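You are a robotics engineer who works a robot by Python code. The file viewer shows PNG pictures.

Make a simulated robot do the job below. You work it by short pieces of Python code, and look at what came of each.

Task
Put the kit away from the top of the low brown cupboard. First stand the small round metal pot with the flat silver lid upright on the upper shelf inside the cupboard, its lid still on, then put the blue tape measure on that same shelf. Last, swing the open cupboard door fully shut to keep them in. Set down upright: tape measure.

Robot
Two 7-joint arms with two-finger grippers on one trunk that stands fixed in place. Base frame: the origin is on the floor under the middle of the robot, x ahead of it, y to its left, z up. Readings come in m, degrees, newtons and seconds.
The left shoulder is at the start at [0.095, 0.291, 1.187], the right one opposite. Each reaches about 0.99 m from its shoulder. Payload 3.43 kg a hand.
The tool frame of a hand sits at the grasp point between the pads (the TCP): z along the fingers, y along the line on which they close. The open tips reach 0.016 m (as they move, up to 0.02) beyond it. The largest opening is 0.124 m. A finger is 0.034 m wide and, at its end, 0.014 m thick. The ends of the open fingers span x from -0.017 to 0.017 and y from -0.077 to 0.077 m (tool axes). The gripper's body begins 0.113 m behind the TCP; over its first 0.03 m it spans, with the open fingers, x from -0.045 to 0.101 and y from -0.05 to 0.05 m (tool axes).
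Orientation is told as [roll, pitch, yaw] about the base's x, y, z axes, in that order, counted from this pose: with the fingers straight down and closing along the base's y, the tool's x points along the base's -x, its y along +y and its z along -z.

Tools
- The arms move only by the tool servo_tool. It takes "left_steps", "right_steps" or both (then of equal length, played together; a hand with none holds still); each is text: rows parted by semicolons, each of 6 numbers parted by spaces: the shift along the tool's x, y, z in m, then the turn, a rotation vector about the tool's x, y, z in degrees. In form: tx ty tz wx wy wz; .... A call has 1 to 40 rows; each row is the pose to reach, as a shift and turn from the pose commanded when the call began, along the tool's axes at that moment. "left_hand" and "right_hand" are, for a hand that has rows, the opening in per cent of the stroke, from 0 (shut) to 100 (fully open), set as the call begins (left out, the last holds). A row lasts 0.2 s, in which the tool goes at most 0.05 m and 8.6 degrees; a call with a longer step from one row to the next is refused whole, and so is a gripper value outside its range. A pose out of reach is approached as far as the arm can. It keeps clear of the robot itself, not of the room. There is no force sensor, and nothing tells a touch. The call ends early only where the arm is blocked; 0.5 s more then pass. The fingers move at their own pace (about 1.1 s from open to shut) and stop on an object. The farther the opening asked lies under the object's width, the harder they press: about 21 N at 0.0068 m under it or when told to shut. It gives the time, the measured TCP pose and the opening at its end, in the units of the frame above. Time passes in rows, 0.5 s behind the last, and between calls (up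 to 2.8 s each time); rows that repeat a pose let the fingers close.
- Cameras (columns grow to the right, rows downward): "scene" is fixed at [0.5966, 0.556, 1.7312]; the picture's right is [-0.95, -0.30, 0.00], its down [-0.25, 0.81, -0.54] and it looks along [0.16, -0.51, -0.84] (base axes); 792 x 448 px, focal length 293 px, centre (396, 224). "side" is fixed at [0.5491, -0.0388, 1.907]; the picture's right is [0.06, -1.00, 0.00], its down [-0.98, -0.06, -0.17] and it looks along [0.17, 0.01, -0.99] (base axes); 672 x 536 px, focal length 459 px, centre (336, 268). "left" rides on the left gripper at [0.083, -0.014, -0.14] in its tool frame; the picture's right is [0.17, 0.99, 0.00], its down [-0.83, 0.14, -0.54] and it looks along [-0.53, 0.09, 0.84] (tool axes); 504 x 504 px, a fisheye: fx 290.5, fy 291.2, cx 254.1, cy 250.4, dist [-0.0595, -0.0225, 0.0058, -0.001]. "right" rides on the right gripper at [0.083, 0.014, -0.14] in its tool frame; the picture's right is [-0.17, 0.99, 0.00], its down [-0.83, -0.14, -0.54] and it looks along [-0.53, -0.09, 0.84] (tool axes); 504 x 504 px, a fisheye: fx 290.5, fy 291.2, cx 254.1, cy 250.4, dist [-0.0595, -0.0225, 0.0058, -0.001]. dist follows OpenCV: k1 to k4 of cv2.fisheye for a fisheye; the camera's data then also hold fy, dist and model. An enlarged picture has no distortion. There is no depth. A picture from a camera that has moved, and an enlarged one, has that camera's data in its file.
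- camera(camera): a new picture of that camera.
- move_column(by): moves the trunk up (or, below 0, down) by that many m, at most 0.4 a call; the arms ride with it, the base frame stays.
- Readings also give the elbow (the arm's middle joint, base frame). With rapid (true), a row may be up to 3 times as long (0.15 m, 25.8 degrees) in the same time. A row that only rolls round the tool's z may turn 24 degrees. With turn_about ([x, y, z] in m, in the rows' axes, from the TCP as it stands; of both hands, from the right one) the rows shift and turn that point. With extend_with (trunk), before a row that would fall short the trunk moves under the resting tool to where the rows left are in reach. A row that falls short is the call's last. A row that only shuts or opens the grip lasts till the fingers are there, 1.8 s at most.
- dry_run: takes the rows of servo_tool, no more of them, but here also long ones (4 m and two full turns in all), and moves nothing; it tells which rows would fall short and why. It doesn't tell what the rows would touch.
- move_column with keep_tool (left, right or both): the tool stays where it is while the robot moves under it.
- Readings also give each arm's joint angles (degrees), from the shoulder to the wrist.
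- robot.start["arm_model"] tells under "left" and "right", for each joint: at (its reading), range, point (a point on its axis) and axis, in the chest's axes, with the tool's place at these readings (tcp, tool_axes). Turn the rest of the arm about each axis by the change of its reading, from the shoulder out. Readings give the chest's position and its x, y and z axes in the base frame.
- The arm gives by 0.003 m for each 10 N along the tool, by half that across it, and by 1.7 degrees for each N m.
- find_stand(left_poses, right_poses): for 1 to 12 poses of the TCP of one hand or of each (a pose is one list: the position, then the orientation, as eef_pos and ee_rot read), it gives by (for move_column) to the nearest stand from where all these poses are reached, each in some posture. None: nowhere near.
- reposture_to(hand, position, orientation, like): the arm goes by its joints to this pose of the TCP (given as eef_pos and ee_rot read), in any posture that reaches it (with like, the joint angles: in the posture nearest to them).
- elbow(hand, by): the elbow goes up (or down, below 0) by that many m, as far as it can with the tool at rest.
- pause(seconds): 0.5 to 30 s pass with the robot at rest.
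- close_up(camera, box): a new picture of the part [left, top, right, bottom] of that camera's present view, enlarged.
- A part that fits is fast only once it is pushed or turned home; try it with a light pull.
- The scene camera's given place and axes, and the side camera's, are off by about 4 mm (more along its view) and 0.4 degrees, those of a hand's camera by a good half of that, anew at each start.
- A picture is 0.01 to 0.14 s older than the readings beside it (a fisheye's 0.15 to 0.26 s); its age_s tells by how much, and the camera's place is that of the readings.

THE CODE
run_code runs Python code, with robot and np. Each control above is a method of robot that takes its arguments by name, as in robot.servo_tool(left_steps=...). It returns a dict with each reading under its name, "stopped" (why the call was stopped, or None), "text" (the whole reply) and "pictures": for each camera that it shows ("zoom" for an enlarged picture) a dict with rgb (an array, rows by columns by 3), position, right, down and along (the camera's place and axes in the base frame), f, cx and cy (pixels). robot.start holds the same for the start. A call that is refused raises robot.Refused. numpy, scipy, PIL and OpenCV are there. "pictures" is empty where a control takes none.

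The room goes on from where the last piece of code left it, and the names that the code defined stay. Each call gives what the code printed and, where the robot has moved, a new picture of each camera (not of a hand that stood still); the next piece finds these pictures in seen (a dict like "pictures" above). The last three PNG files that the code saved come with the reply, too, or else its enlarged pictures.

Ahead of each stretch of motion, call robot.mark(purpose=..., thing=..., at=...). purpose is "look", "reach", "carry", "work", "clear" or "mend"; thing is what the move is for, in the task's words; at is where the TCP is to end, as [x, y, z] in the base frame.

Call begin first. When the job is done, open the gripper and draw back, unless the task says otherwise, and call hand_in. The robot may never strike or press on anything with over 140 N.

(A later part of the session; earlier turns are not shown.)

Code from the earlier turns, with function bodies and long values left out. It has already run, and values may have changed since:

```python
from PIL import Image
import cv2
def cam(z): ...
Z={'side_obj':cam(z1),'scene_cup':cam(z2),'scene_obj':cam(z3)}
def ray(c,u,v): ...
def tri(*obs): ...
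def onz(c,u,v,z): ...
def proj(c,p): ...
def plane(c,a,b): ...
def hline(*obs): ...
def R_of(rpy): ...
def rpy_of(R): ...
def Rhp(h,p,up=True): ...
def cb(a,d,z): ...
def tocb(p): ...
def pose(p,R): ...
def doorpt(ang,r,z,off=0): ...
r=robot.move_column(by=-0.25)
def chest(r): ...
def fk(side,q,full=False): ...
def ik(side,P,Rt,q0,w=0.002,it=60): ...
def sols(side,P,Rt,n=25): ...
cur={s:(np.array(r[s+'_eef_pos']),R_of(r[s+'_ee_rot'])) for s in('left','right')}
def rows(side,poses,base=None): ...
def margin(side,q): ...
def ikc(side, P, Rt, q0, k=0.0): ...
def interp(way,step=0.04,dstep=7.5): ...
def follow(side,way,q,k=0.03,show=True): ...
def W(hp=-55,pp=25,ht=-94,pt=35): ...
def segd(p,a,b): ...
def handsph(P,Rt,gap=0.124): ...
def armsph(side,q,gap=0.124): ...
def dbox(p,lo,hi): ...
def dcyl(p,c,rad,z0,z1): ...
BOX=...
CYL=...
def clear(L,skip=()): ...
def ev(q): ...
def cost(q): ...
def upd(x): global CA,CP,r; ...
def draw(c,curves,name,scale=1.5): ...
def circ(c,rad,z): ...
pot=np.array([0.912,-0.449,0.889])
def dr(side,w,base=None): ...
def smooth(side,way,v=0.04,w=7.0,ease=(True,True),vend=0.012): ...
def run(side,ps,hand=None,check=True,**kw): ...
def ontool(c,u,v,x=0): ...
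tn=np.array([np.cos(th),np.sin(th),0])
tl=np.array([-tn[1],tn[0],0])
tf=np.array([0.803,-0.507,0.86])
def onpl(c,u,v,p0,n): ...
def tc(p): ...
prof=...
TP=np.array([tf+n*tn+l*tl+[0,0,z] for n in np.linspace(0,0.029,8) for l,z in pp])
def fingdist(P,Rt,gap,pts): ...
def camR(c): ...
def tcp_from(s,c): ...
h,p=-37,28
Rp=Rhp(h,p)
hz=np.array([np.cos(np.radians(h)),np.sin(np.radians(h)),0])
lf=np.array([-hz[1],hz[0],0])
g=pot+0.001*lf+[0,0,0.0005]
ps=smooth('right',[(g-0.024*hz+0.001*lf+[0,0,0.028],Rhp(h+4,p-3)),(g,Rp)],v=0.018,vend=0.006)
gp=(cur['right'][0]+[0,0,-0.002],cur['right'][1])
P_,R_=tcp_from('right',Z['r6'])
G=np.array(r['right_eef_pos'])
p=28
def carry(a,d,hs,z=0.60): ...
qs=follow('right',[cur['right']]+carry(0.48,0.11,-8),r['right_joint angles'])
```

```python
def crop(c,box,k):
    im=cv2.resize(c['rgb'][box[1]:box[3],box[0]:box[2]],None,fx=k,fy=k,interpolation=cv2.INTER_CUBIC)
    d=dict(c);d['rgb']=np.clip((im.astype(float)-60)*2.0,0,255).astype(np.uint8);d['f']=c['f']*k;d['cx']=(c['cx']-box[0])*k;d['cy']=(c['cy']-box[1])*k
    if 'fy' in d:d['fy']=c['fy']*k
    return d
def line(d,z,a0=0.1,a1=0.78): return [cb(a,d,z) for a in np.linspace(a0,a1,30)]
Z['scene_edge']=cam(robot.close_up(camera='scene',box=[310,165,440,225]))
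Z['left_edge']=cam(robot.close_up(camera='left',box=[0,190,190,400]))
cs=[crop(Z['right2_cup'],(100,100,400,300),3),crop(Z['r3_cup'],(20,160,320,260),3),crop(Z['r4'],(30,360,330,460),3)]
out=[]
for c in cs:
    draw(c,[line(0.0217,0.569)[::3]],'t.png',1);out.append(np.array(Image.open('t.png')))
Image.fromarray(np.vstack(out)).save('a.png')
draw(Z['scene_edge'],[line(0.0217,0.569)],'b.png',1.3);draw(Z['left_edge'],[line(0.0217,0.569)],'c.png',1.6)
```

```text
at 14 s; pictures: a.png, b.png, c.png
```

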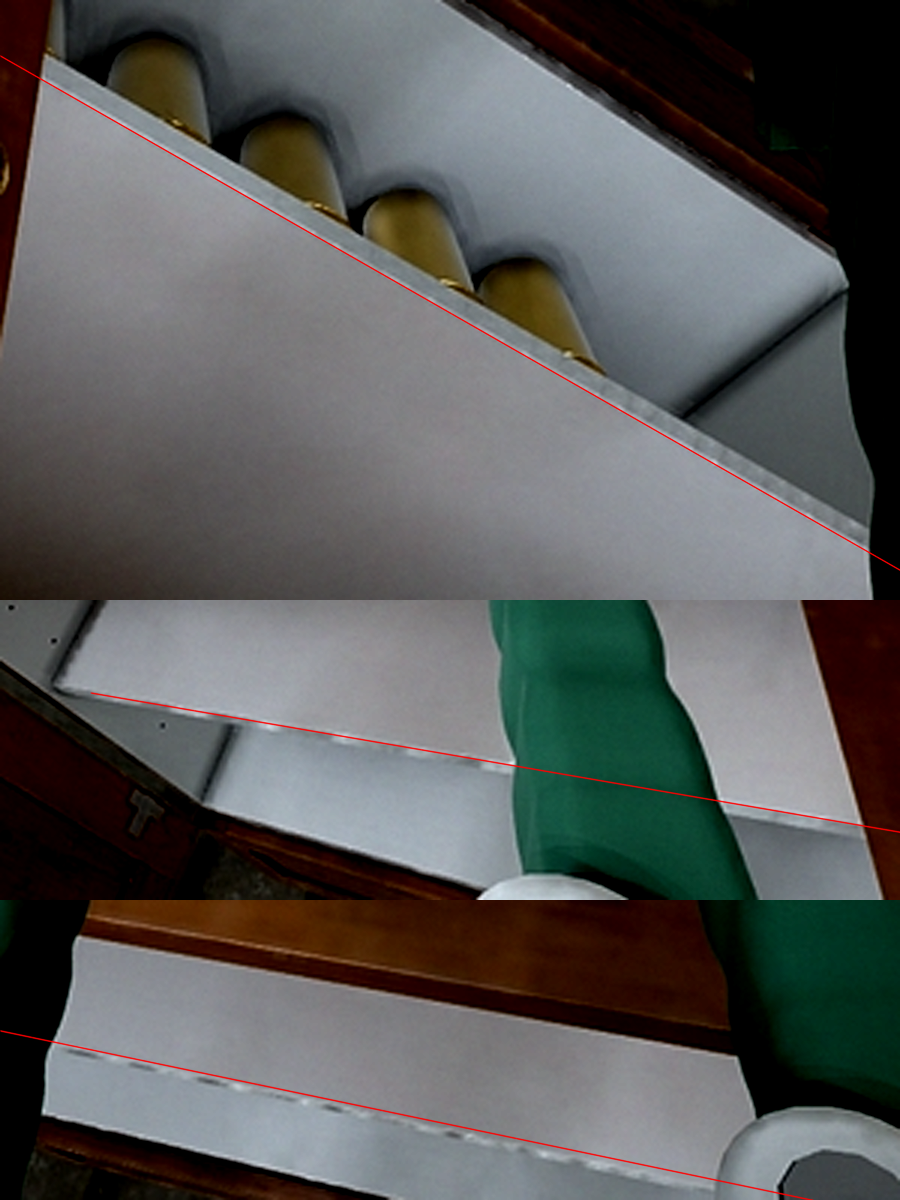

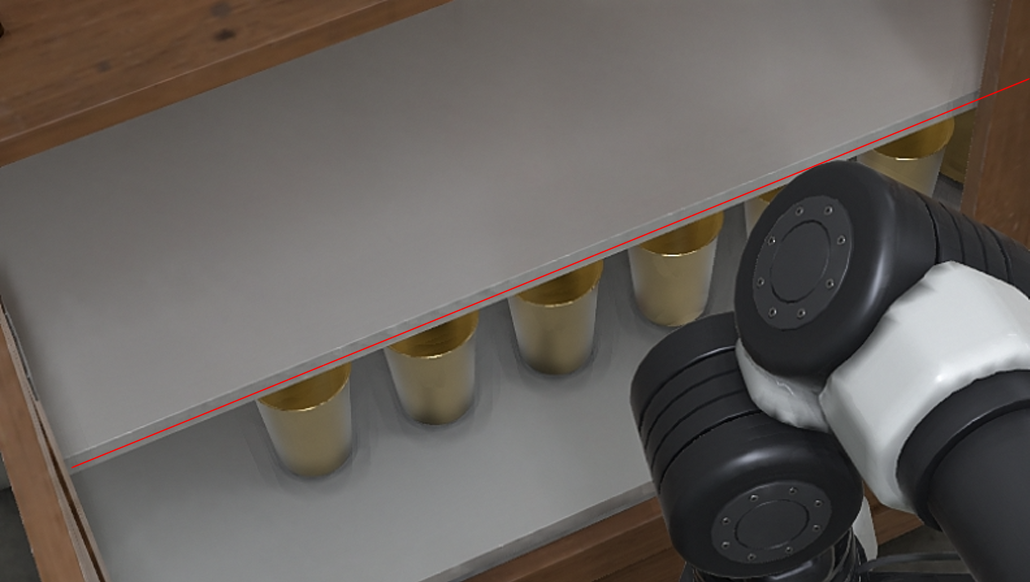

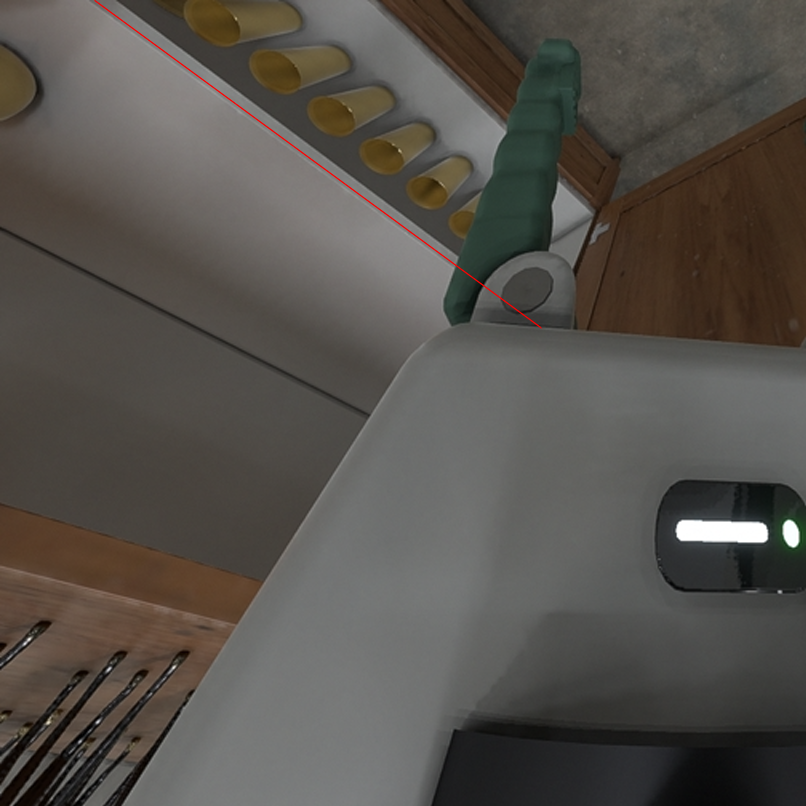

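```python
a,d,hs=0.44,0.11,-8
w=carry(a,d,hs,0.605)[:-1]
ps=smooth('right',w,v=0.04,w=6,vend=0.01)
print(len(ps),min(clear([(P,0.048)],skip=('pot','tape1','tape2')) for P,_ in ps[4:-3]),min(fingdist(*x,0.073,TP) for x in ps))
robot.mark(purpose='carry',thing='small round metal pot',at=[float(x) for x in cb(a,d,0.603)])
run('right',ps)
```

```text
18 (np.float64(0.013), 'shelf') 0.012738379848357543
time_s: 18.0
left_eef_pos: [0.6638, 0.0962, 0.7945]
left_ee_rot: [0.1, 11.4, 0.1]
left_finger_gap: 0.124
left_joint angles: [168.2, 1.5, -120.2, 69.3, -83.0, 50.4, 148.8]
left_elbow: [0.4953, 0.2753, 1.1294]
right_eef_pos: [1.0004, -0.3784, 0.6209]
right_ee_rot: [0.5, 61.7, 172.6]
right_finger_gap: 0.0703
right_joint angles: [-49.3, 146.8, 68.5, 63.8, -15.1, -31.1, -61.7]
right_elbow: [0.4947, -0.4756, 0.8959]
right joints allow a turn about the tool's z of: [260.0, -110.0]
trunk travel left (down, up): [-0.098, 0.493]
chest position: [0.1456, 0.0001, 0.9484]
chest axes: [[0.6985, 0.0, -0.7156], [0.0, 1.0, 0.0], [0.7156, 0.0, 0.6985]]
rows 18 miss [-0.0002 -0.0001 -0.0041] [-0.2  0.3  0.2]
at 18 s; pictures: scene, right, side
```

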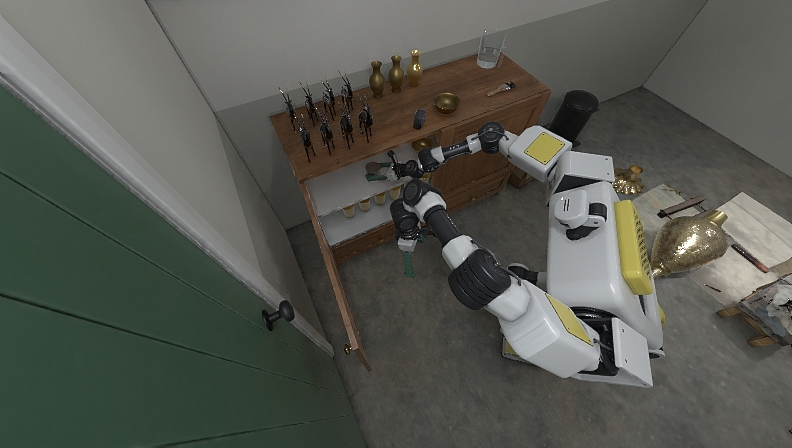

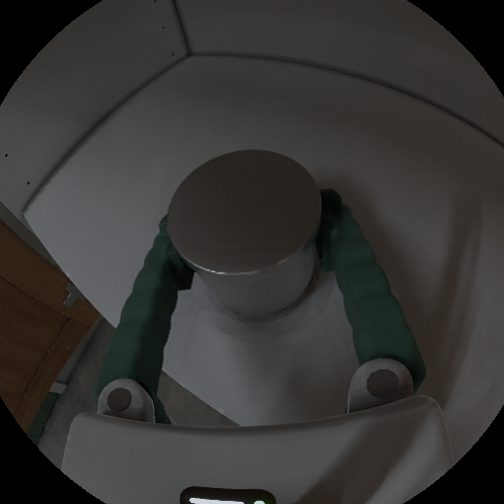

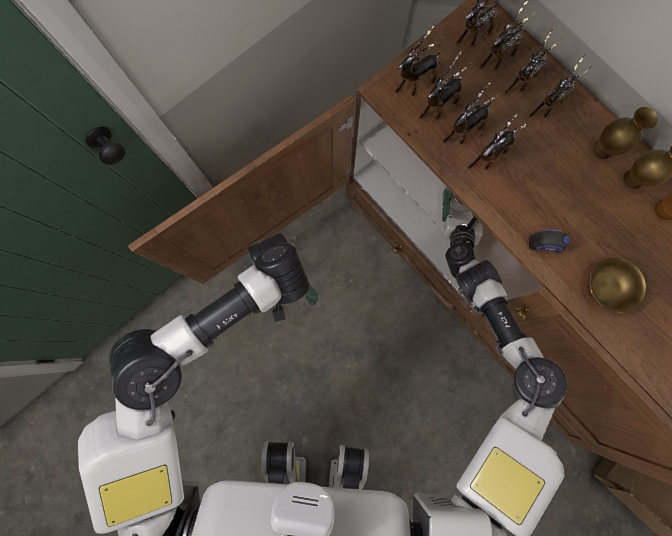

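```python
F=seen['right'];Z['r7']=F
print('corner FL',tri((F,23,212),(Z['r3_cup'],37.5,189),(Z['left_cup'],431,300),(Z['side_cup'],144,157)))
print('edge',hline((F,(30,226),(240,424)),(Z['right2_cup'],(114,125),(389,280)),(Z['r3_cup'],(45,191),(306,234)),(Z['r4'],(50,409),(268,456))))
print('edge',hline((F,(165,371),(240,424)),(Z['right2_cup'],(114,125),(389,280)),(Z['left_edge'],(55,2),(285,170))))
print('back',hline((F,(190,54),(480,136)),(Z['left_edge'],(2,144),(228,258))))
Z['l7']=cam(robot.close_up(camera='left',box=[0,270,120,400]))
Z['s7']=cam(robot.close_up(camera='scene',box=[345,145,425,195]))
```

```text
corner FL (array([ 1.1708, -0.0721,  0.5773]), [0.0041, 0.0045, 0.0081, 0.0003])
edge (np.float64(45.32), array([-0.8837,  0.5753]), array([ 0.0008,  0.0014,  0.0016,  0.0025, -0.0013, -0.0024, -0.0029,
        0.0007]))
edge (np.float64(45.23), array([-0.8814,  0.5787]), array([-0.0011, -0.0009,  0.0016,  0.0032, -0.0006, -0.0029]))
back (np.float64(43.61), array([-1.232 ,  0.5939]), array([-0.0021,  0.0018, -0.002 ,  0.0024]))
at 18 s; pictures: 167_zoom.png, 168_zoom.png
```

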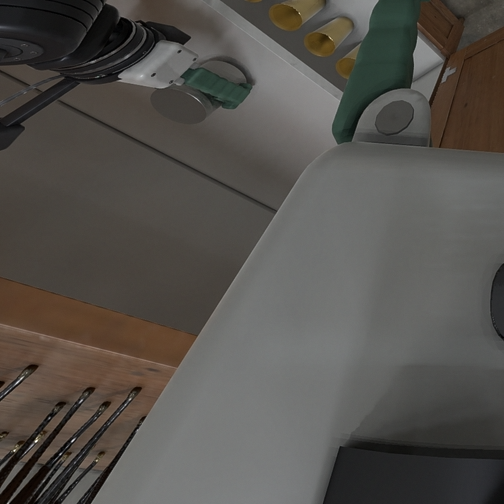

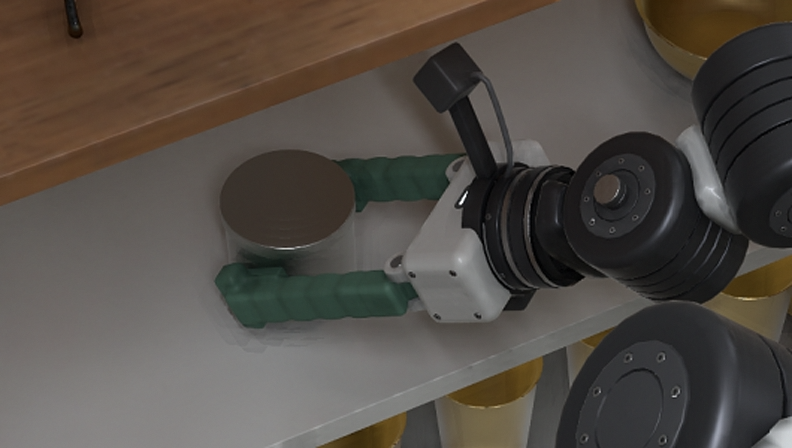

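```python
P0,Rc=cur['right'];z0=r['right_eef_pos'][2]
ps=[(P0-[0,0,dz],Rc) for dz in(0.005,0.010,0.0135,0.0158,0.0165)]
run('right',ps)
print('moved',z0-r['right_eef_pos'][2])
Z['l8']=cam(robot.close_up(camera='left',box=[20,265,85,320]))
Z['r8']=cam(robot.close_up(camera='right',box=[140,130,380,340]))
print(tcp_from('right',Z['r8'])[0],tcp_from('right',F)[0])
```

```text
time_s: 19.2
left_eef_pos: [0.6633, 0.0963, 0.7949]
left_ee_rot: [0.1, 11.4, 0.1]
left_finger_gap: 0.124
left_joint angles: [168.4, 1.5, -120.2, 69.3, -83.1, 50.5, 148.7]
left_elbow: [0.4953, 0.2753, 1.1294]
right_eef_pos: [0.9995, -0.3784, 0.6083]
right_ee_rot: [0.7, 61.9, 172.9]
right_finger_gap: 0.0703
right_joint angles: [-52.0, 146.8, 71.4, 62.8, -13.6, -31.6, -64.9]
right_elbow: [0.4935, -0.4769, 0.8793]
right joints allow a turn about the tool's z of: [260.0, -100.0]
trunk travel left (down, up): [-0.098, 0.493]
chest position: [0.1461, 0.0005, 0.9477]
chest axes: [[0.6985, -0.0001, -0.7156], [0.0, 1.0, -0.0002], [0.7156, 0.0001, 0.6985]]
rows 5 miss [-0.0011 -0.0001 -0.0002] [-0.3  0.1  0.3]
moved 0.012600000000000056
[ 1.00160966 -0.3779519   0.60878175] [ 1.00161417 -0.37940052  0.61951308]
at 19 s; pictures: scene, right, side, 171_zoom.png, 172_zoom.png
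```

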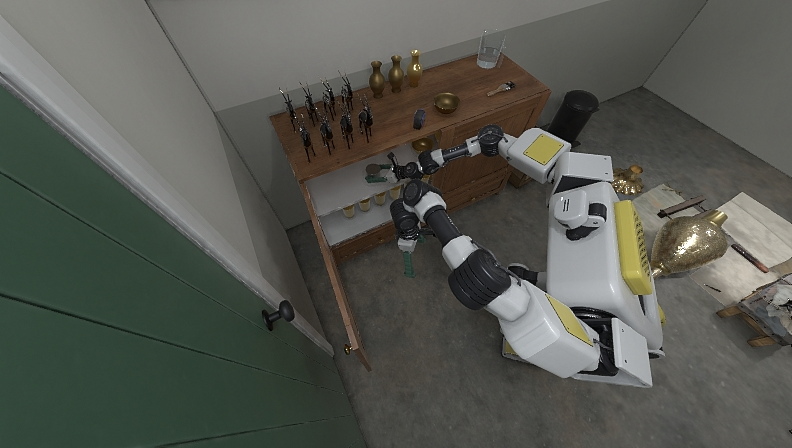

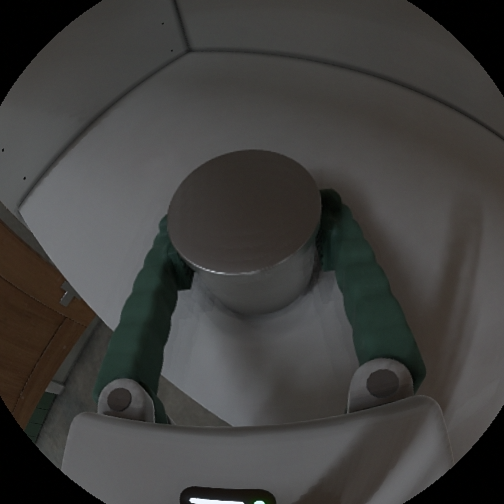

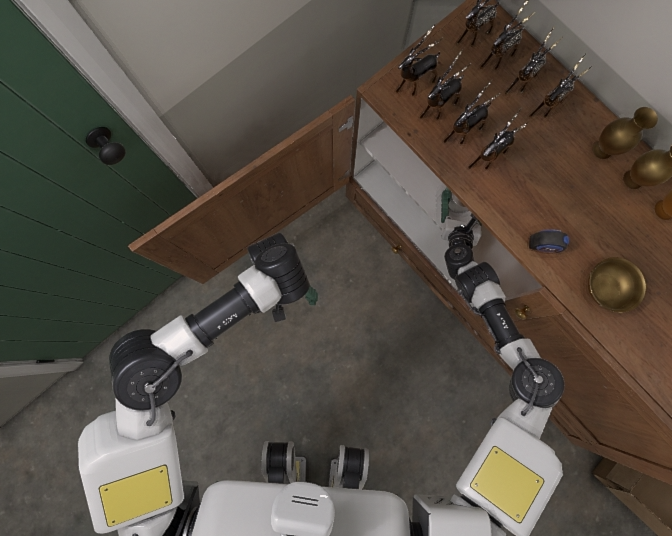

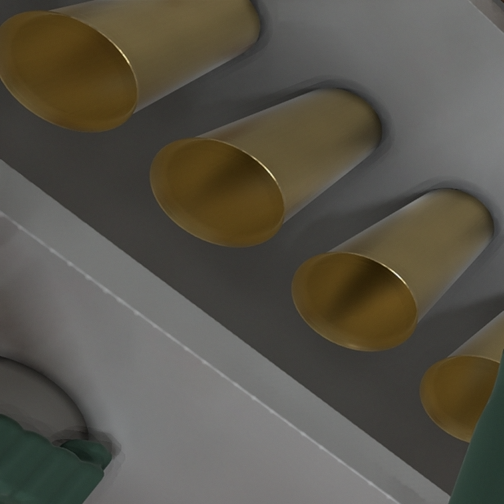

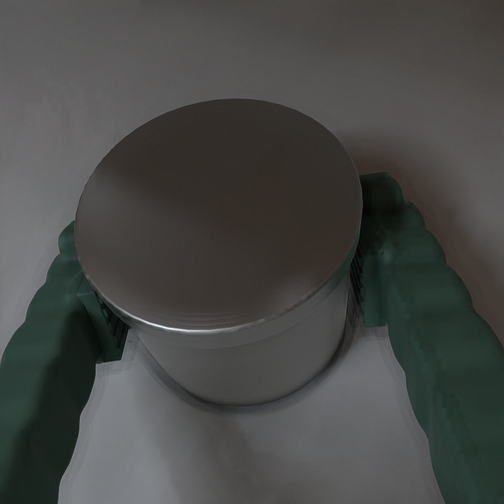

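```python
SH=0.6085-0.0297;BOX['shelf']=([-0.5,0.018,0.56],[0.78,0.4,SH]);CYL['pot']=([1.001,-0.378],0.038,SH,SH+0.062)
tape=tf+0.0135*tn+0.0015*tl+[0,0,0.030];print(tape)
P0,Rc=cur['right'];pt=28;Rt=Rhp(-4.6,pt)
tpre=tape-0.055*tn+[0,0,0.04]
out=[(P0-0.07*Rc[:,2],Rc),(cb(0.345,-0.055,0.70),Rhp(-10,26)),(cb(0.315,-0.075,0.83),Rhp(-9,24)),(np.array([0.762,-0.385,0.925]),Rhp(-7,24)),(tpre,Rhp(-4.6,26))]
def carry2(a,d,hs,z):
    return [(tape+[0,0.012,0.025],Rt),(np.array([0.80,-0.41,0.925]),Rhp(-8,pt)),(cb(0.325,-0.07,0.905),Rhp(-12,pt)),(cb(0.32,-0.08,0.80),Rhp(-16,pt)),(cb(a-0.025,-0.04,0.69),Rhp(hs+6,pt)),(cb(a,d,z+0.015),Rhp(hs,pt))]
w=out+[(tape,Rt)]+carry2(0.305,0.105,-30,0.609)
print(dr('right',w))
qs=follow('right',[cur['right']]+w,r['right_joint angles'])
print([(float(c[0]),c[1]) for c in [clear(armsph('right',x,0.098),skip=('tape1','tape2')) for x in qs]])
```

```text
[ 0.81657681 -0.50658752  0.89      ]
every row is in reach
    1 [-50. 137.  75.  83. -18. -43. -64.] err 0.000 marg 10 [ 0.46 -0.53  0.9 ]
    2 [-49. 130.  85. 113. -43. -64. -44.] err 0.000 marg 17 [ 0.43 -0.57  0.91]
    3 [-32. 130.  87. 122. -77. -54. -16.] err 0.000 marg 7 [ 0.42 -0.57  0.99]
    4 [-16. 120.  85. 123. -73. -39. -26.] err 0.000 marg 11 [ 0.36 -0.61  1.04]
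    5 [-16. 104.  87. 115. -60. -26. -55.] err 0.000 marg 24 [ 0.27 -0.66  0.99]
    6 [-22. 109.  84. 105. -51. -26. -60.] err 0.000 marg 33 [ 0.31 -0.64  0.99]
    7 [-19. 111.  85. 105. -55. -25. -58.] err 0.000 marg 29 [ 0.32 -0.64  1.  ]
    8 [-16. 122.  85. 112. -69. -33. -35.] err 0.000 marg 15 [ 0.36 -0.6   1.04]
    9 [-11. 137.  74. 116. -77. -36.  -9.] err 0.000 marg 7 [ 0.42 -0.53  1.09]
    10 [-15. 143.  61. 119. -76. -47.   7.] err 0.000 marg 4 [ 0.45 -0.5   1.08]
    11 [-28. 142.  56. 113. -74. -59.  12.] err 0.000 marg 5 [ 0.47 -0.5   1.01]
    12 [-40. 141.  58.  82. -38. -51. -26.] err 0.000 marg 6 [ 0.48 -0.51  0.94]
[(0.008, 'pot'), (0.023, 'top'), (0.032, 'top'), (0.063, 'rdoor'), (0.063, 'rdoor'), (0.071, 'rdoor'), (0.048, 'top'), (0.024, 'top'), (0.014, 'top'), (0.022, 'top'), (0.048, 'top'), (0.048, 'top'), (0.049, 'top'), (0.02, 'bowl'), (0.021, 'bowl'), (0.011, 'top'), (0.036, 'top'), (0.041, 'top'), (0.046, 'top'), (0.036, 'top'), (0.039, 'top'), (0.024, 'top'), (0.029, 'top'), (0.049, 'top'), (0.071, 'top'), (0.076, 'rdoor'), (0.06, 'rdoor'), (0.059, 'rdoor'), (0.035, 'top'), (0.026, 'top'), (0.027, 'pot')]
at 19 s; pictures: scene, side
```

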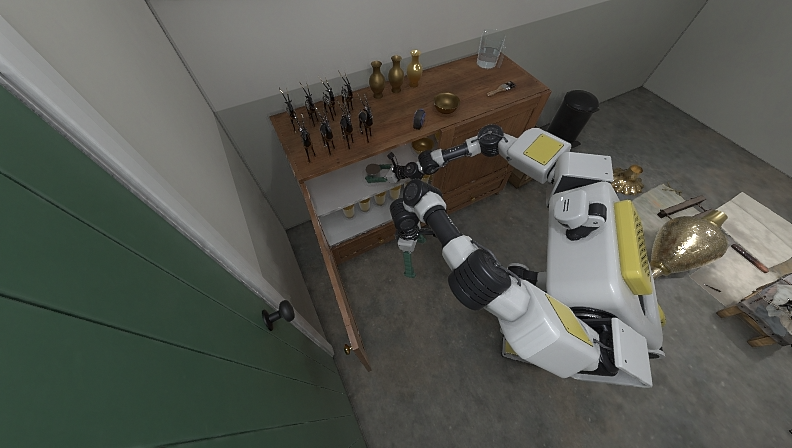

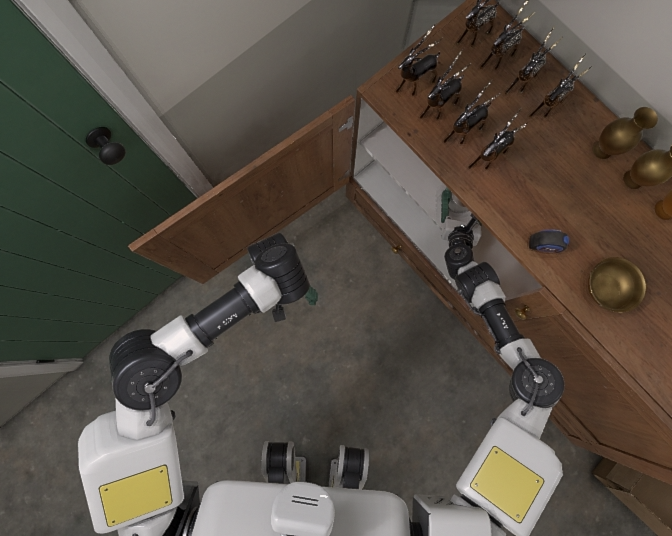

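```python
robot.mark(purpose='clear',thing='small round metal pot',at=[float(x) for x in cb(0.345,-0.06,0.69)])
upd(robot.servo_tool(right_steps='0 0 0 0 0 0',right_hand=80))
hv=np.array([np.cos(np.radians(-8)),np.sin(np.radians(-8)),0])
out=[(P0-0.075*hv+[0,0,0.015],Rc),(cb(0.335,-0.06,0.68),Rhp(-10,26)),(cb(0.305,-0.105,0.83),Rhp(-8,23)),(np.array([0.75,-0.385,0.928]),Rhp(-6,23)),(tpre,Rhp(-4.6,26))]
ps=smooth('right',out,v=0.045)
print(len(ps),[(float(c[0]),c[1]) for c in [clear(handsph(*x,0.099)) for x in ps]])
if r['right_finger_gap']>0.09:
    robot.mark(purpose='reach',thing='blue tape measure',at=[float(x) for x in tape])
    run('right',ps)
```

```text
time_s: 20.0
left_eef_pos: [0.6636, 0.0961, 0.7946]
left_ee_rot: [0.1, 11.4, 0.1]
left_finger_gap: 0.124
left_joint angles: [168.4, 1.4, -120.2, 69.3, -83.1, 50.5, 148.7]
left_elbow: [0.4953, 0.2753, 1.1294]
right_eef_pos: [0.9992, -0.3791, 0.6052]
right_ee_rot: [0.0, 61.7, 172.0]
right_finger_gap: 0.0997
right_joint angles: [-52.2, 146.6, 71.4, 62.9, -13.5, -31.4, -64.7]
right_elbow: [0.4902, -0.4776, 0.8756]
right joints allow a turn about the tool's z of: [260.0, -100.0]
trunk travel left (down, up): [-0.098, 0.493]
chest position: [0.1464, 0.0003, 0.9476]
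chest axes: [[0.6982, 0.0, -0.7159], [0.0, 1.0, 0.0], [0.7159, 0.0, 0.6982]]
16 [(0.005, 'pot'), (0.023, 'shelf'), (0.034, 'shelf'), (0.049, 'shelf'), (0.073, 'shelf'), (0.11, 'rdoor'), (0.1, 'top'), (0.071, 'top'), (0.053, 'top'), (0.046, 'top'), (0.046, 'top'), (0.048, 'tape1'), (0.031, 'tape1'), (0.024, 'tape2'), (0.024, 'tape2'), (0.019, 'bowl')]
time_s: 23.7
left_eef_pos: [0.6637, 0.0961, 0.7945]
left_ee_rot: [0.1, 11.4, 0.1]
left_finger_gap: 0.124
left_joint angles: [168.2, 1.5, -119.7, 69.1, -83.7, 50.2, 148.4]
left_elbow: [0.4939, 0.2743, 1.1253]
right_eef_pos: [0.7627, -0.5012, 0.9255]
right_ee_rot: [-0.3, 63.7, 175.3]
right_finger_gap: 0.0997
right_joint angles: [-2.3, 104.9, 69.2, 115.0, -55.2, -24.7, -53.3]
right_elbow: [0.2623, -0.6548, 1.0104]
right joints allow a turn about the tool's z of: [220.0, -120.0]
trunk travel left (down, up): [-0.098, 0.493]
chest position: [0.1464, 0.0006, 0.9481]
chest axes: [[0.6978, -0.0001, -0.7162], [0.0001, 1.0, 0.0], [0.7162, -0.0001, 0.6978]]
rows 16 miss [ 0.0009  0.001  -0.0045] [0.2 0.3 0.2]
at 24 s; pictures: scene, right, side
```

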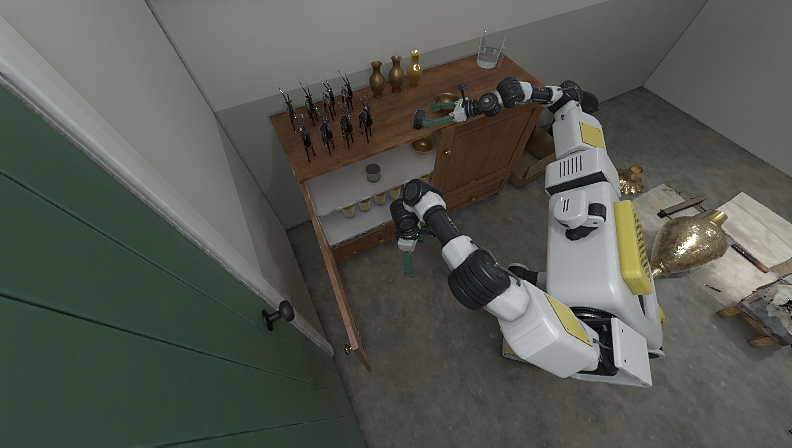

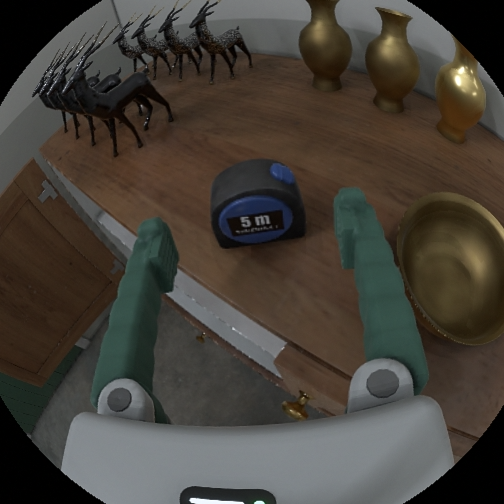

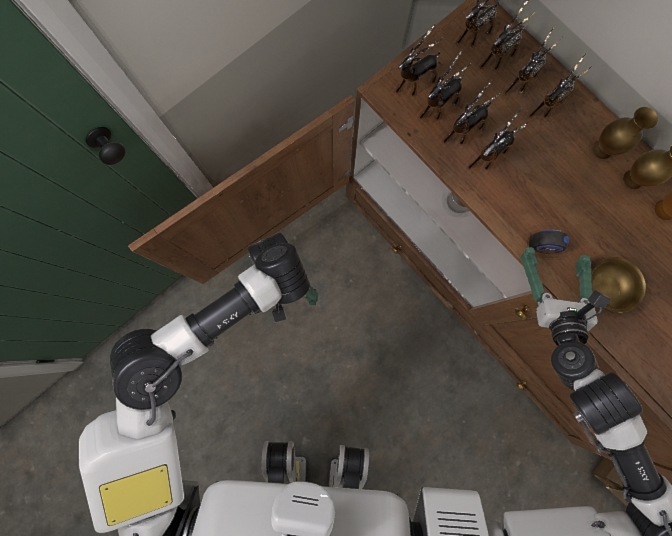

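```python
Z['r9']=cam(robot.close_up(camera='right',box=[170,120,350,290]))
P_,R_=tcp_from('right',Z['r9']);print(P_.round(4),rpy_of(R_).round(1))
def tapecurves(f0,n_,l_): return [[f0+n*n_+l*l_+[0,0,z] for l,z in list(prof)+[prof[0]]] for n in(0,0.028)]
draw(Z['r9'],tapecurves(tf,tn,tl),'a.png',1.6)
Z['s9']=cam(robot.close_up(camera='scene',box=[345,145,425,195]))
draw(Z['s9'],[],'b.png',1)
```

```text
[ 0.7642 -0.5012  0.9256] [ -0.2  63.6 175.2]
at 24 s; pictures: a.png, b.png
```

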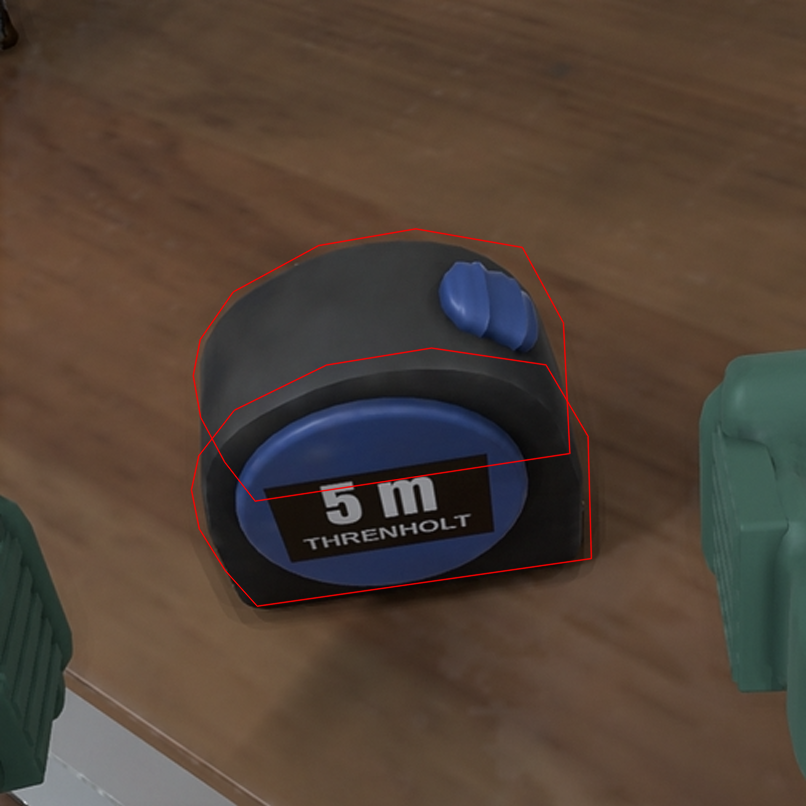

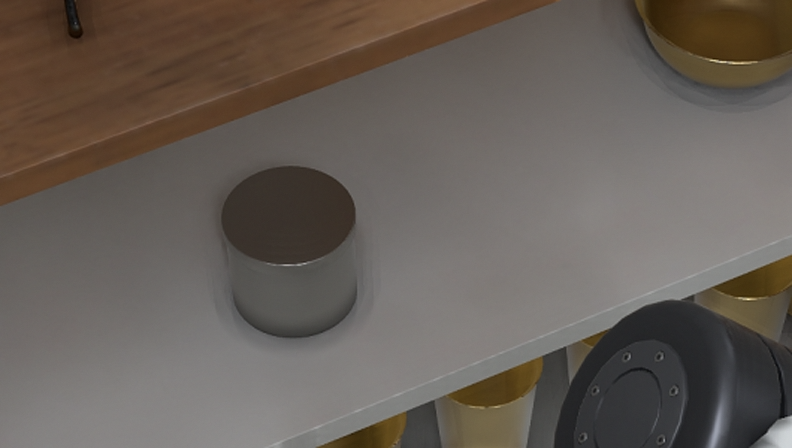

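```python
cur['right']=(np.array(r['right_eef_pos']),R_of(r['right_ee_rot']))
g=tape+[0,0,0.0005]
ps=smooth('right',[(g-0.02*tn+[0,0,0.013],Rhp(-4.6,27.5)),(g,Rt)],v=0.02,vend=0.007)
ok=run('right',ps)
if ok and np.linalg.norm(np.array(r['right_eef_pos'])-g)<0.004:
    upd(robot.servo_tool(right_steps='0 0 0 0 0 0',right_hand=0))
Z['r10']=cam(robot.close_up(camera='right',box=[140,130,380,340]))
Z['side10']=cam(robot.close_up(camera='side',box=[500,200,620,300]))
```

```text
time_s: 25.1
left_eef_pos: [0.6636, 0.0961, 0.7946]
left_ee_rot: [0.1, 11.4, 0.1]
left_finger_gap: 0.124
left_joint angles: [167.9, 1.5, -119.8, 69.1, -83.5, 50.0, 148.5]
left_elbow: [0.4944, 0.2727, 1.1256]
right_eef_pos: [0.8183, -0.5092, 0.8935]
right_ee_rot: [0.4, 62.5, 176.0]
right_finger_gap: 0.0997
right_joint angles: [-10.5, 110.1, 68.2, 105.3, -46.1, -24.3, -58.8]
right_elbow: [0.2987, -0.6461, 1.0141]
right joints allow a turn about the tool's z of: [230.0, -120.0]
trunk travel left (down, up): [-0.098, 0.493]
chest position: [0.1447, 0.0003, 0.9485]
chest axes: [[0.699, 0.0, -0.7151], [0.0, 1.0, 0.0001], [0.7151, 0.0, 0.699]]
rows 5 miss [ 0.0017 -0.0026  0.003 ] [-0.2 -0.5  0.2]
at 25 s; pictures: scene, right, side, 184_zoom.png, 185_zoom.png
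```

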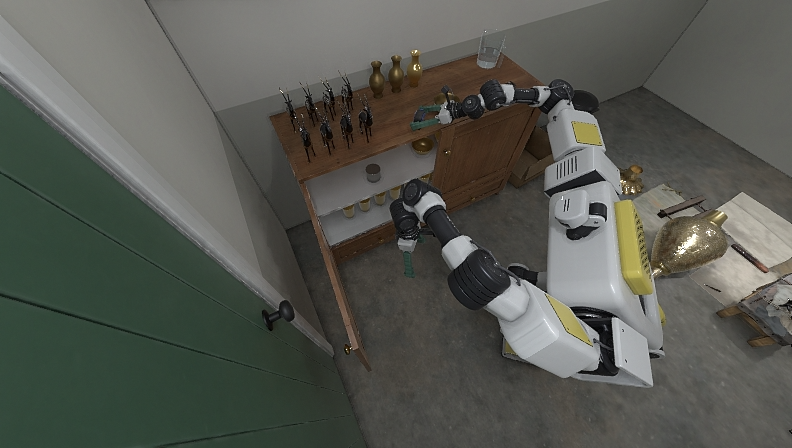

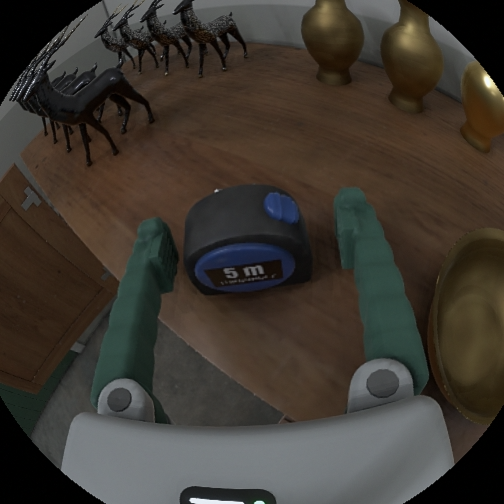

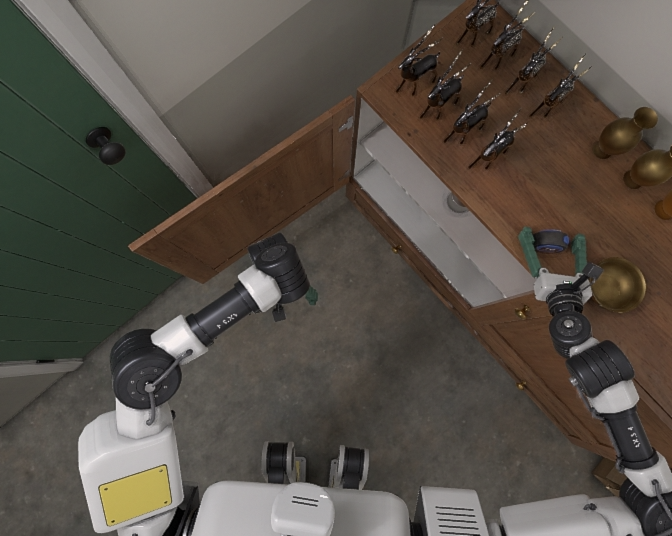

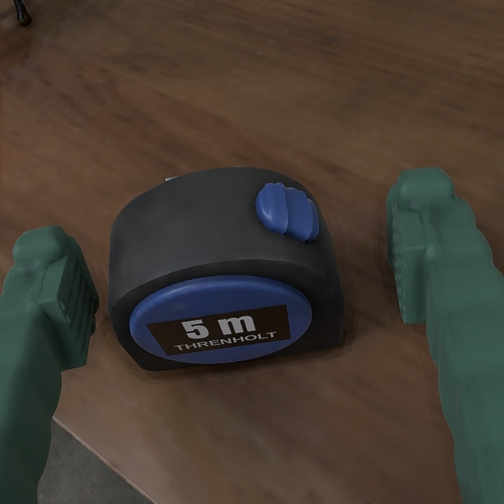

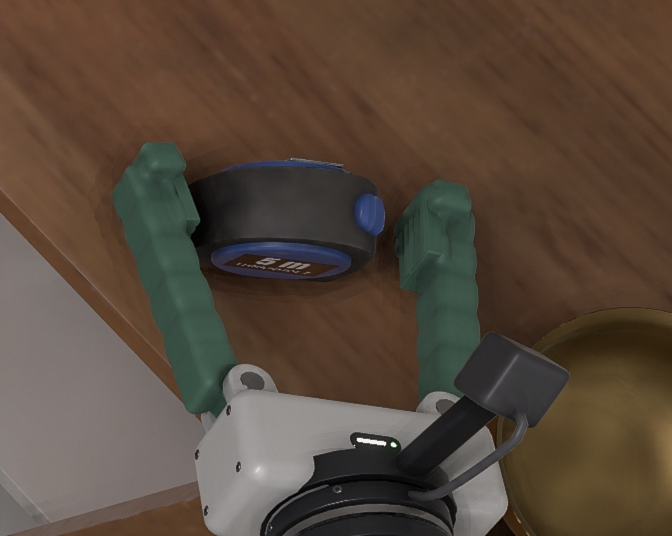

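```python
cur['right']=(np.array(r['right_eef_pos']),R_of(r['right_ee_rot']))
gp=(g+[0.0005,0.0003,0],Rt)
run('right',[gp]*5,hand=0,check=False)
Z['r11']=cam(robot.close_up(camera='right',box=[140,130,380,340]))
```

```text
time_s: 26.2
left_eef_pos: [0.6636, 0.0961, 0.7946]
left_ee_rot: [0.1, 11.4, 0.1]
left_finger_gap: 0.124
left_joint angles: [167.9, 1.5, -119.8, 69.1, -83.5, 50.0, 148.5]
left_elbow: [0.4944, 0.2727, 1.1256]
right_eef_pos: [0.8155, -0.5068, 0.8905]
right_ee_rot: [0.3, 61.8, 175.4]
right_finger_gap: 0.0719
right_joint angles: [-10.3, 110.6, 68.0, 105.6, -47.2, -24.5, -57.4]
right_elbow: [0.3001, -0.6428, 1.0177]
right joints allow a turn about the tool's z of: [230.0, -120.0]
trunk travel left (down, up): [-0.098, 0.493]
chest position: [0.1447, 0.0004, 0.9486]
chest axes: [[0.699, 0.0, -0.7151], [0.0, 1.0, 0.0], [0.7151, 0.0, 0.699]]
rows 5 miss [-0.0016 -0.0005  0.    ] [-0.1  0.2 -0.3]
at 26 s; pictures: scene, right, side, 188_zoom.png
```

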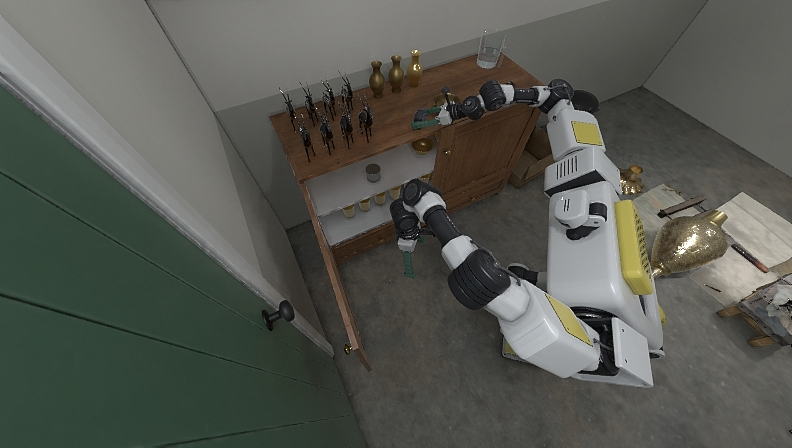

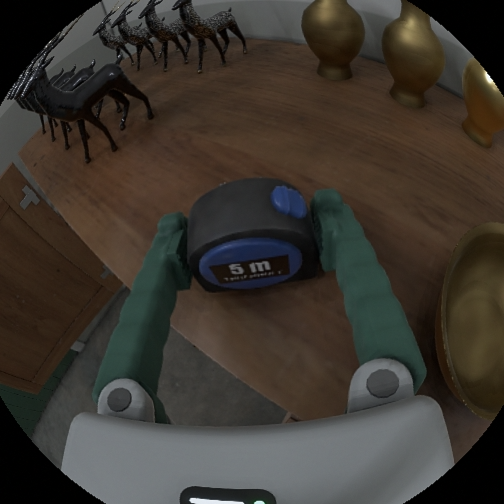

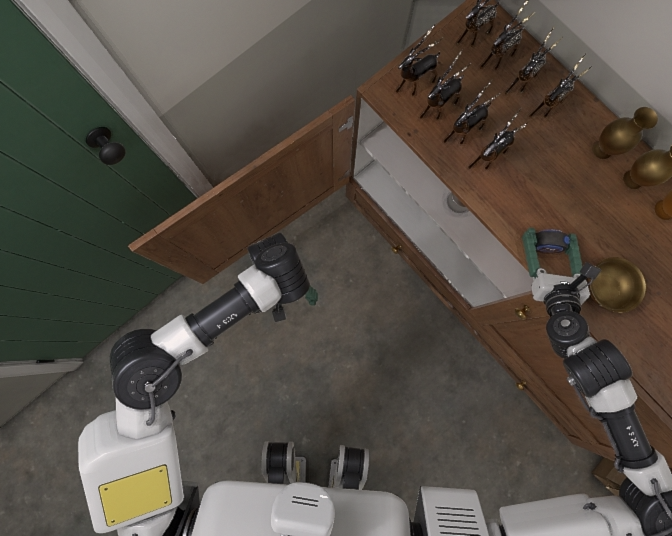

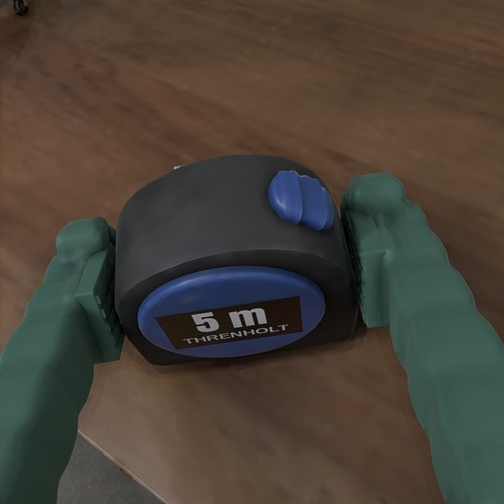

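```python
a,d,hs=0.305,0.105,-30
w=[(g+[0,0.010,0.025],Rt),(np.array([0.80,-0.41,0.925]),Rhp(-8,pt)),(cb(0.32,-0.08,0.905),Rhp(-12,pt)),(cb(0.315,-0.09,0.80),Rhp(-16,pt)),(cb(a-0.02,-0.04,0.68),Rhp(hs+6,pt)),(cb(a,d,0.625),Rhp(hs,pt))]
ps=smooth('right',w,v=0.04,w=6,vend=0.01)
print(len(ps),[(float(c[0]),c[1]) for c in [clear(handsph(*x,0.075),skip=('tape1','tape2')) for x in ps]])
robot.mark(purpose='carry',thing='blue tape measure',at=[float(x) for x in cb(a,d,0.609)])
run('right',ps)
Z['r12']=cam(robot.close_up(camera='right',box=[140,130,380,340]))
```

```text
18 [(0.03, 'top'), (0.042, 'top'), (0.045, 'top'), (0.045, 'top'), (0.044, 'top'), (0.05, 'top'), (0.043, 'top'), (0.048, 'top'), (0.066, 'top'), (0.089, 'top'), (0.096, 'rdoor'), (0.079, 'rdoor'), (0.066, 'rdoor'), (0.049, 'shelf'), (0.037, 'shelf'), (0.031, 'shelf'), (0.029, 'shelf'), (0.028, 'shelf')]
time_s: 30.3
left_eef_pos: [0.6638, 0.0961, 0.7944]
left_ee_rot: [0.1, 11.4, 0.1]
left_finger_gap: 0.124
left_joint angles: [168.4, 1.4, -120.3, 69.4, -83.0, 50.6, 148.8]
left_elbow: [0.4939, 0.2742, 1.1303]
right_eef_pos: [0.8983, -0.4699, 0.6233]
right_ee_rot: [0.5, 61.6, 150.3]
right_finger_gap: 0.0719
right_joint angles: [-39.4, 141.7, 57.1, 82.2, -39.5, -51.1, -24.5]
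right_elbow: [0.4776, -0.5091, 0.9432]
right joints allow a turn about the tool's z of: [230.0, -150.0]
trunk travel left (down, up): [-0.098, 0.493]
chest position: [0.1449, 0.0005, 0.948]
chest axes: [[0.698, 0.0, -0.7161], [0.0, 1.0, 0.0001], [0.7161, -0.0001, 0.698]]
rows 18 miss [-0.0033  0.0003 -0.0017] [-0.   0.5 -0.1]
at 30 s; pictures: scene, right, side, 192_zoom.png
```

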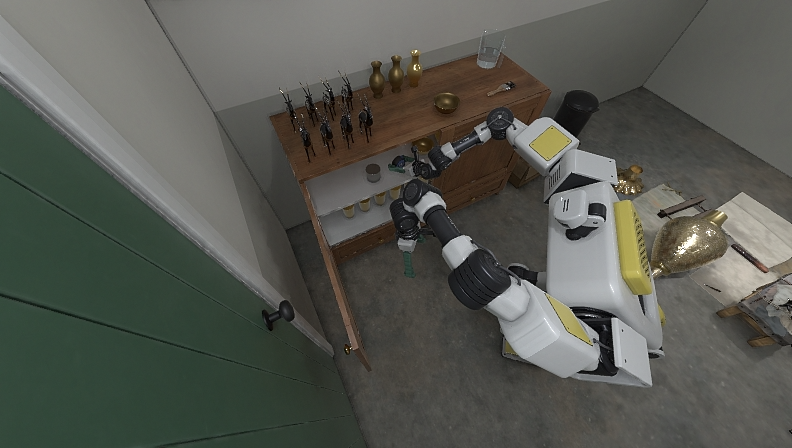

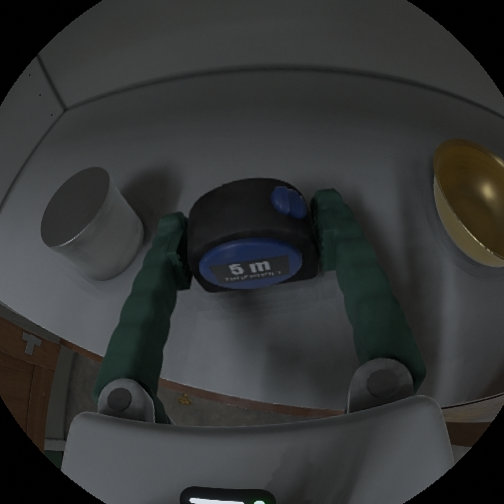

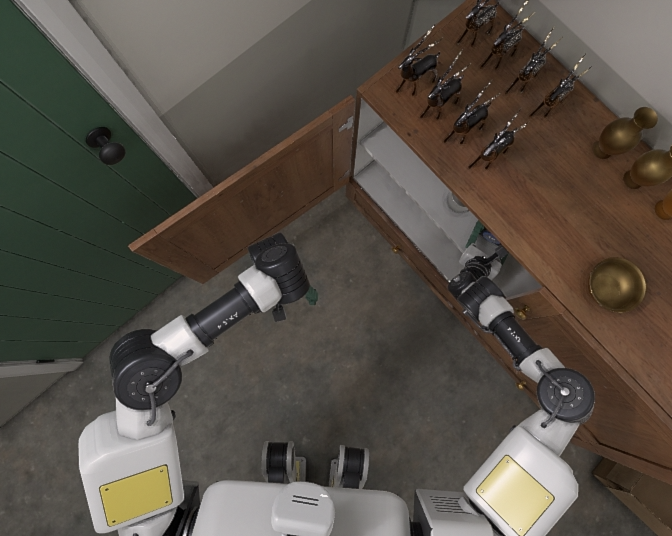

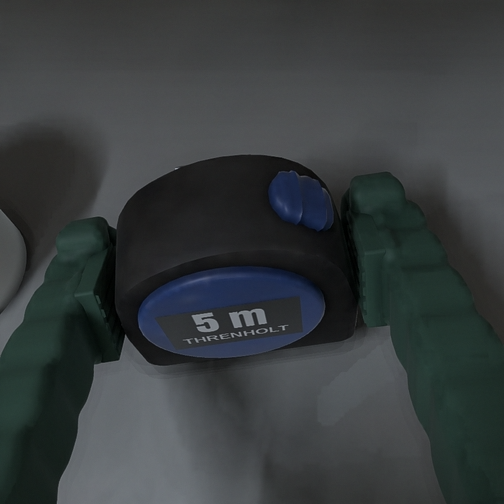

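```python
P0,Rc=cur['right'];z0=r['right_eef_pos'][2]
run('right',[(P0-[0,0,dz],Rc) for dz in(0.005,0.010,0.0135,0.0153,0.016)])
print('moved',z0-r['right_eef_pos'][2])
Z['r13']=cam(robot.close_up(camera='right',box=[140,130,380,340]))
```

```text
time_s: 31.7
left_eef_pos: [0.6647, 0.0967, 0.7949]
left_ee_rot: [0.1, 11.4, 0.1]
left_finger_gap: 0.124
left_joint angles: [168.4, 1.4, -120.3, 69.4, -83.0, 50.6, 148.8]
left_elbow: [0.4939, 0.2742, 1.1303]
right_eef_pos: [0.8986, -0.4691, 0.6086]
right_ee_rot: [0.4, 61.8, 150.1]
right_finger_gap: 0.0719
right_joint angles: [-40.8, 142.6, 56.0, 80.8, -37.3, -51.2, -24.5]
right_elbow: [0.4806, -0.5023, 0.9362]
right joints allow a turn about the tool's z of: [230.0, -150.0]
trunk travel left (down, up): [-0.098, 0.493]
chest position: [0.146, -0.0003, 0.9482]
chest axes: [[0.6986, -0.0002, -0.7155], [0.0, 1.0, -0.0002], [0.7155, 0.0001, 0.6986]]
rows 5 miss [-0.003   0.0011 -0.0004] [-0.1  0.3 -0.3]
moved 0.014699999999999935
at 32 s; pictures: scene, right, side, 196_zoom.png
```

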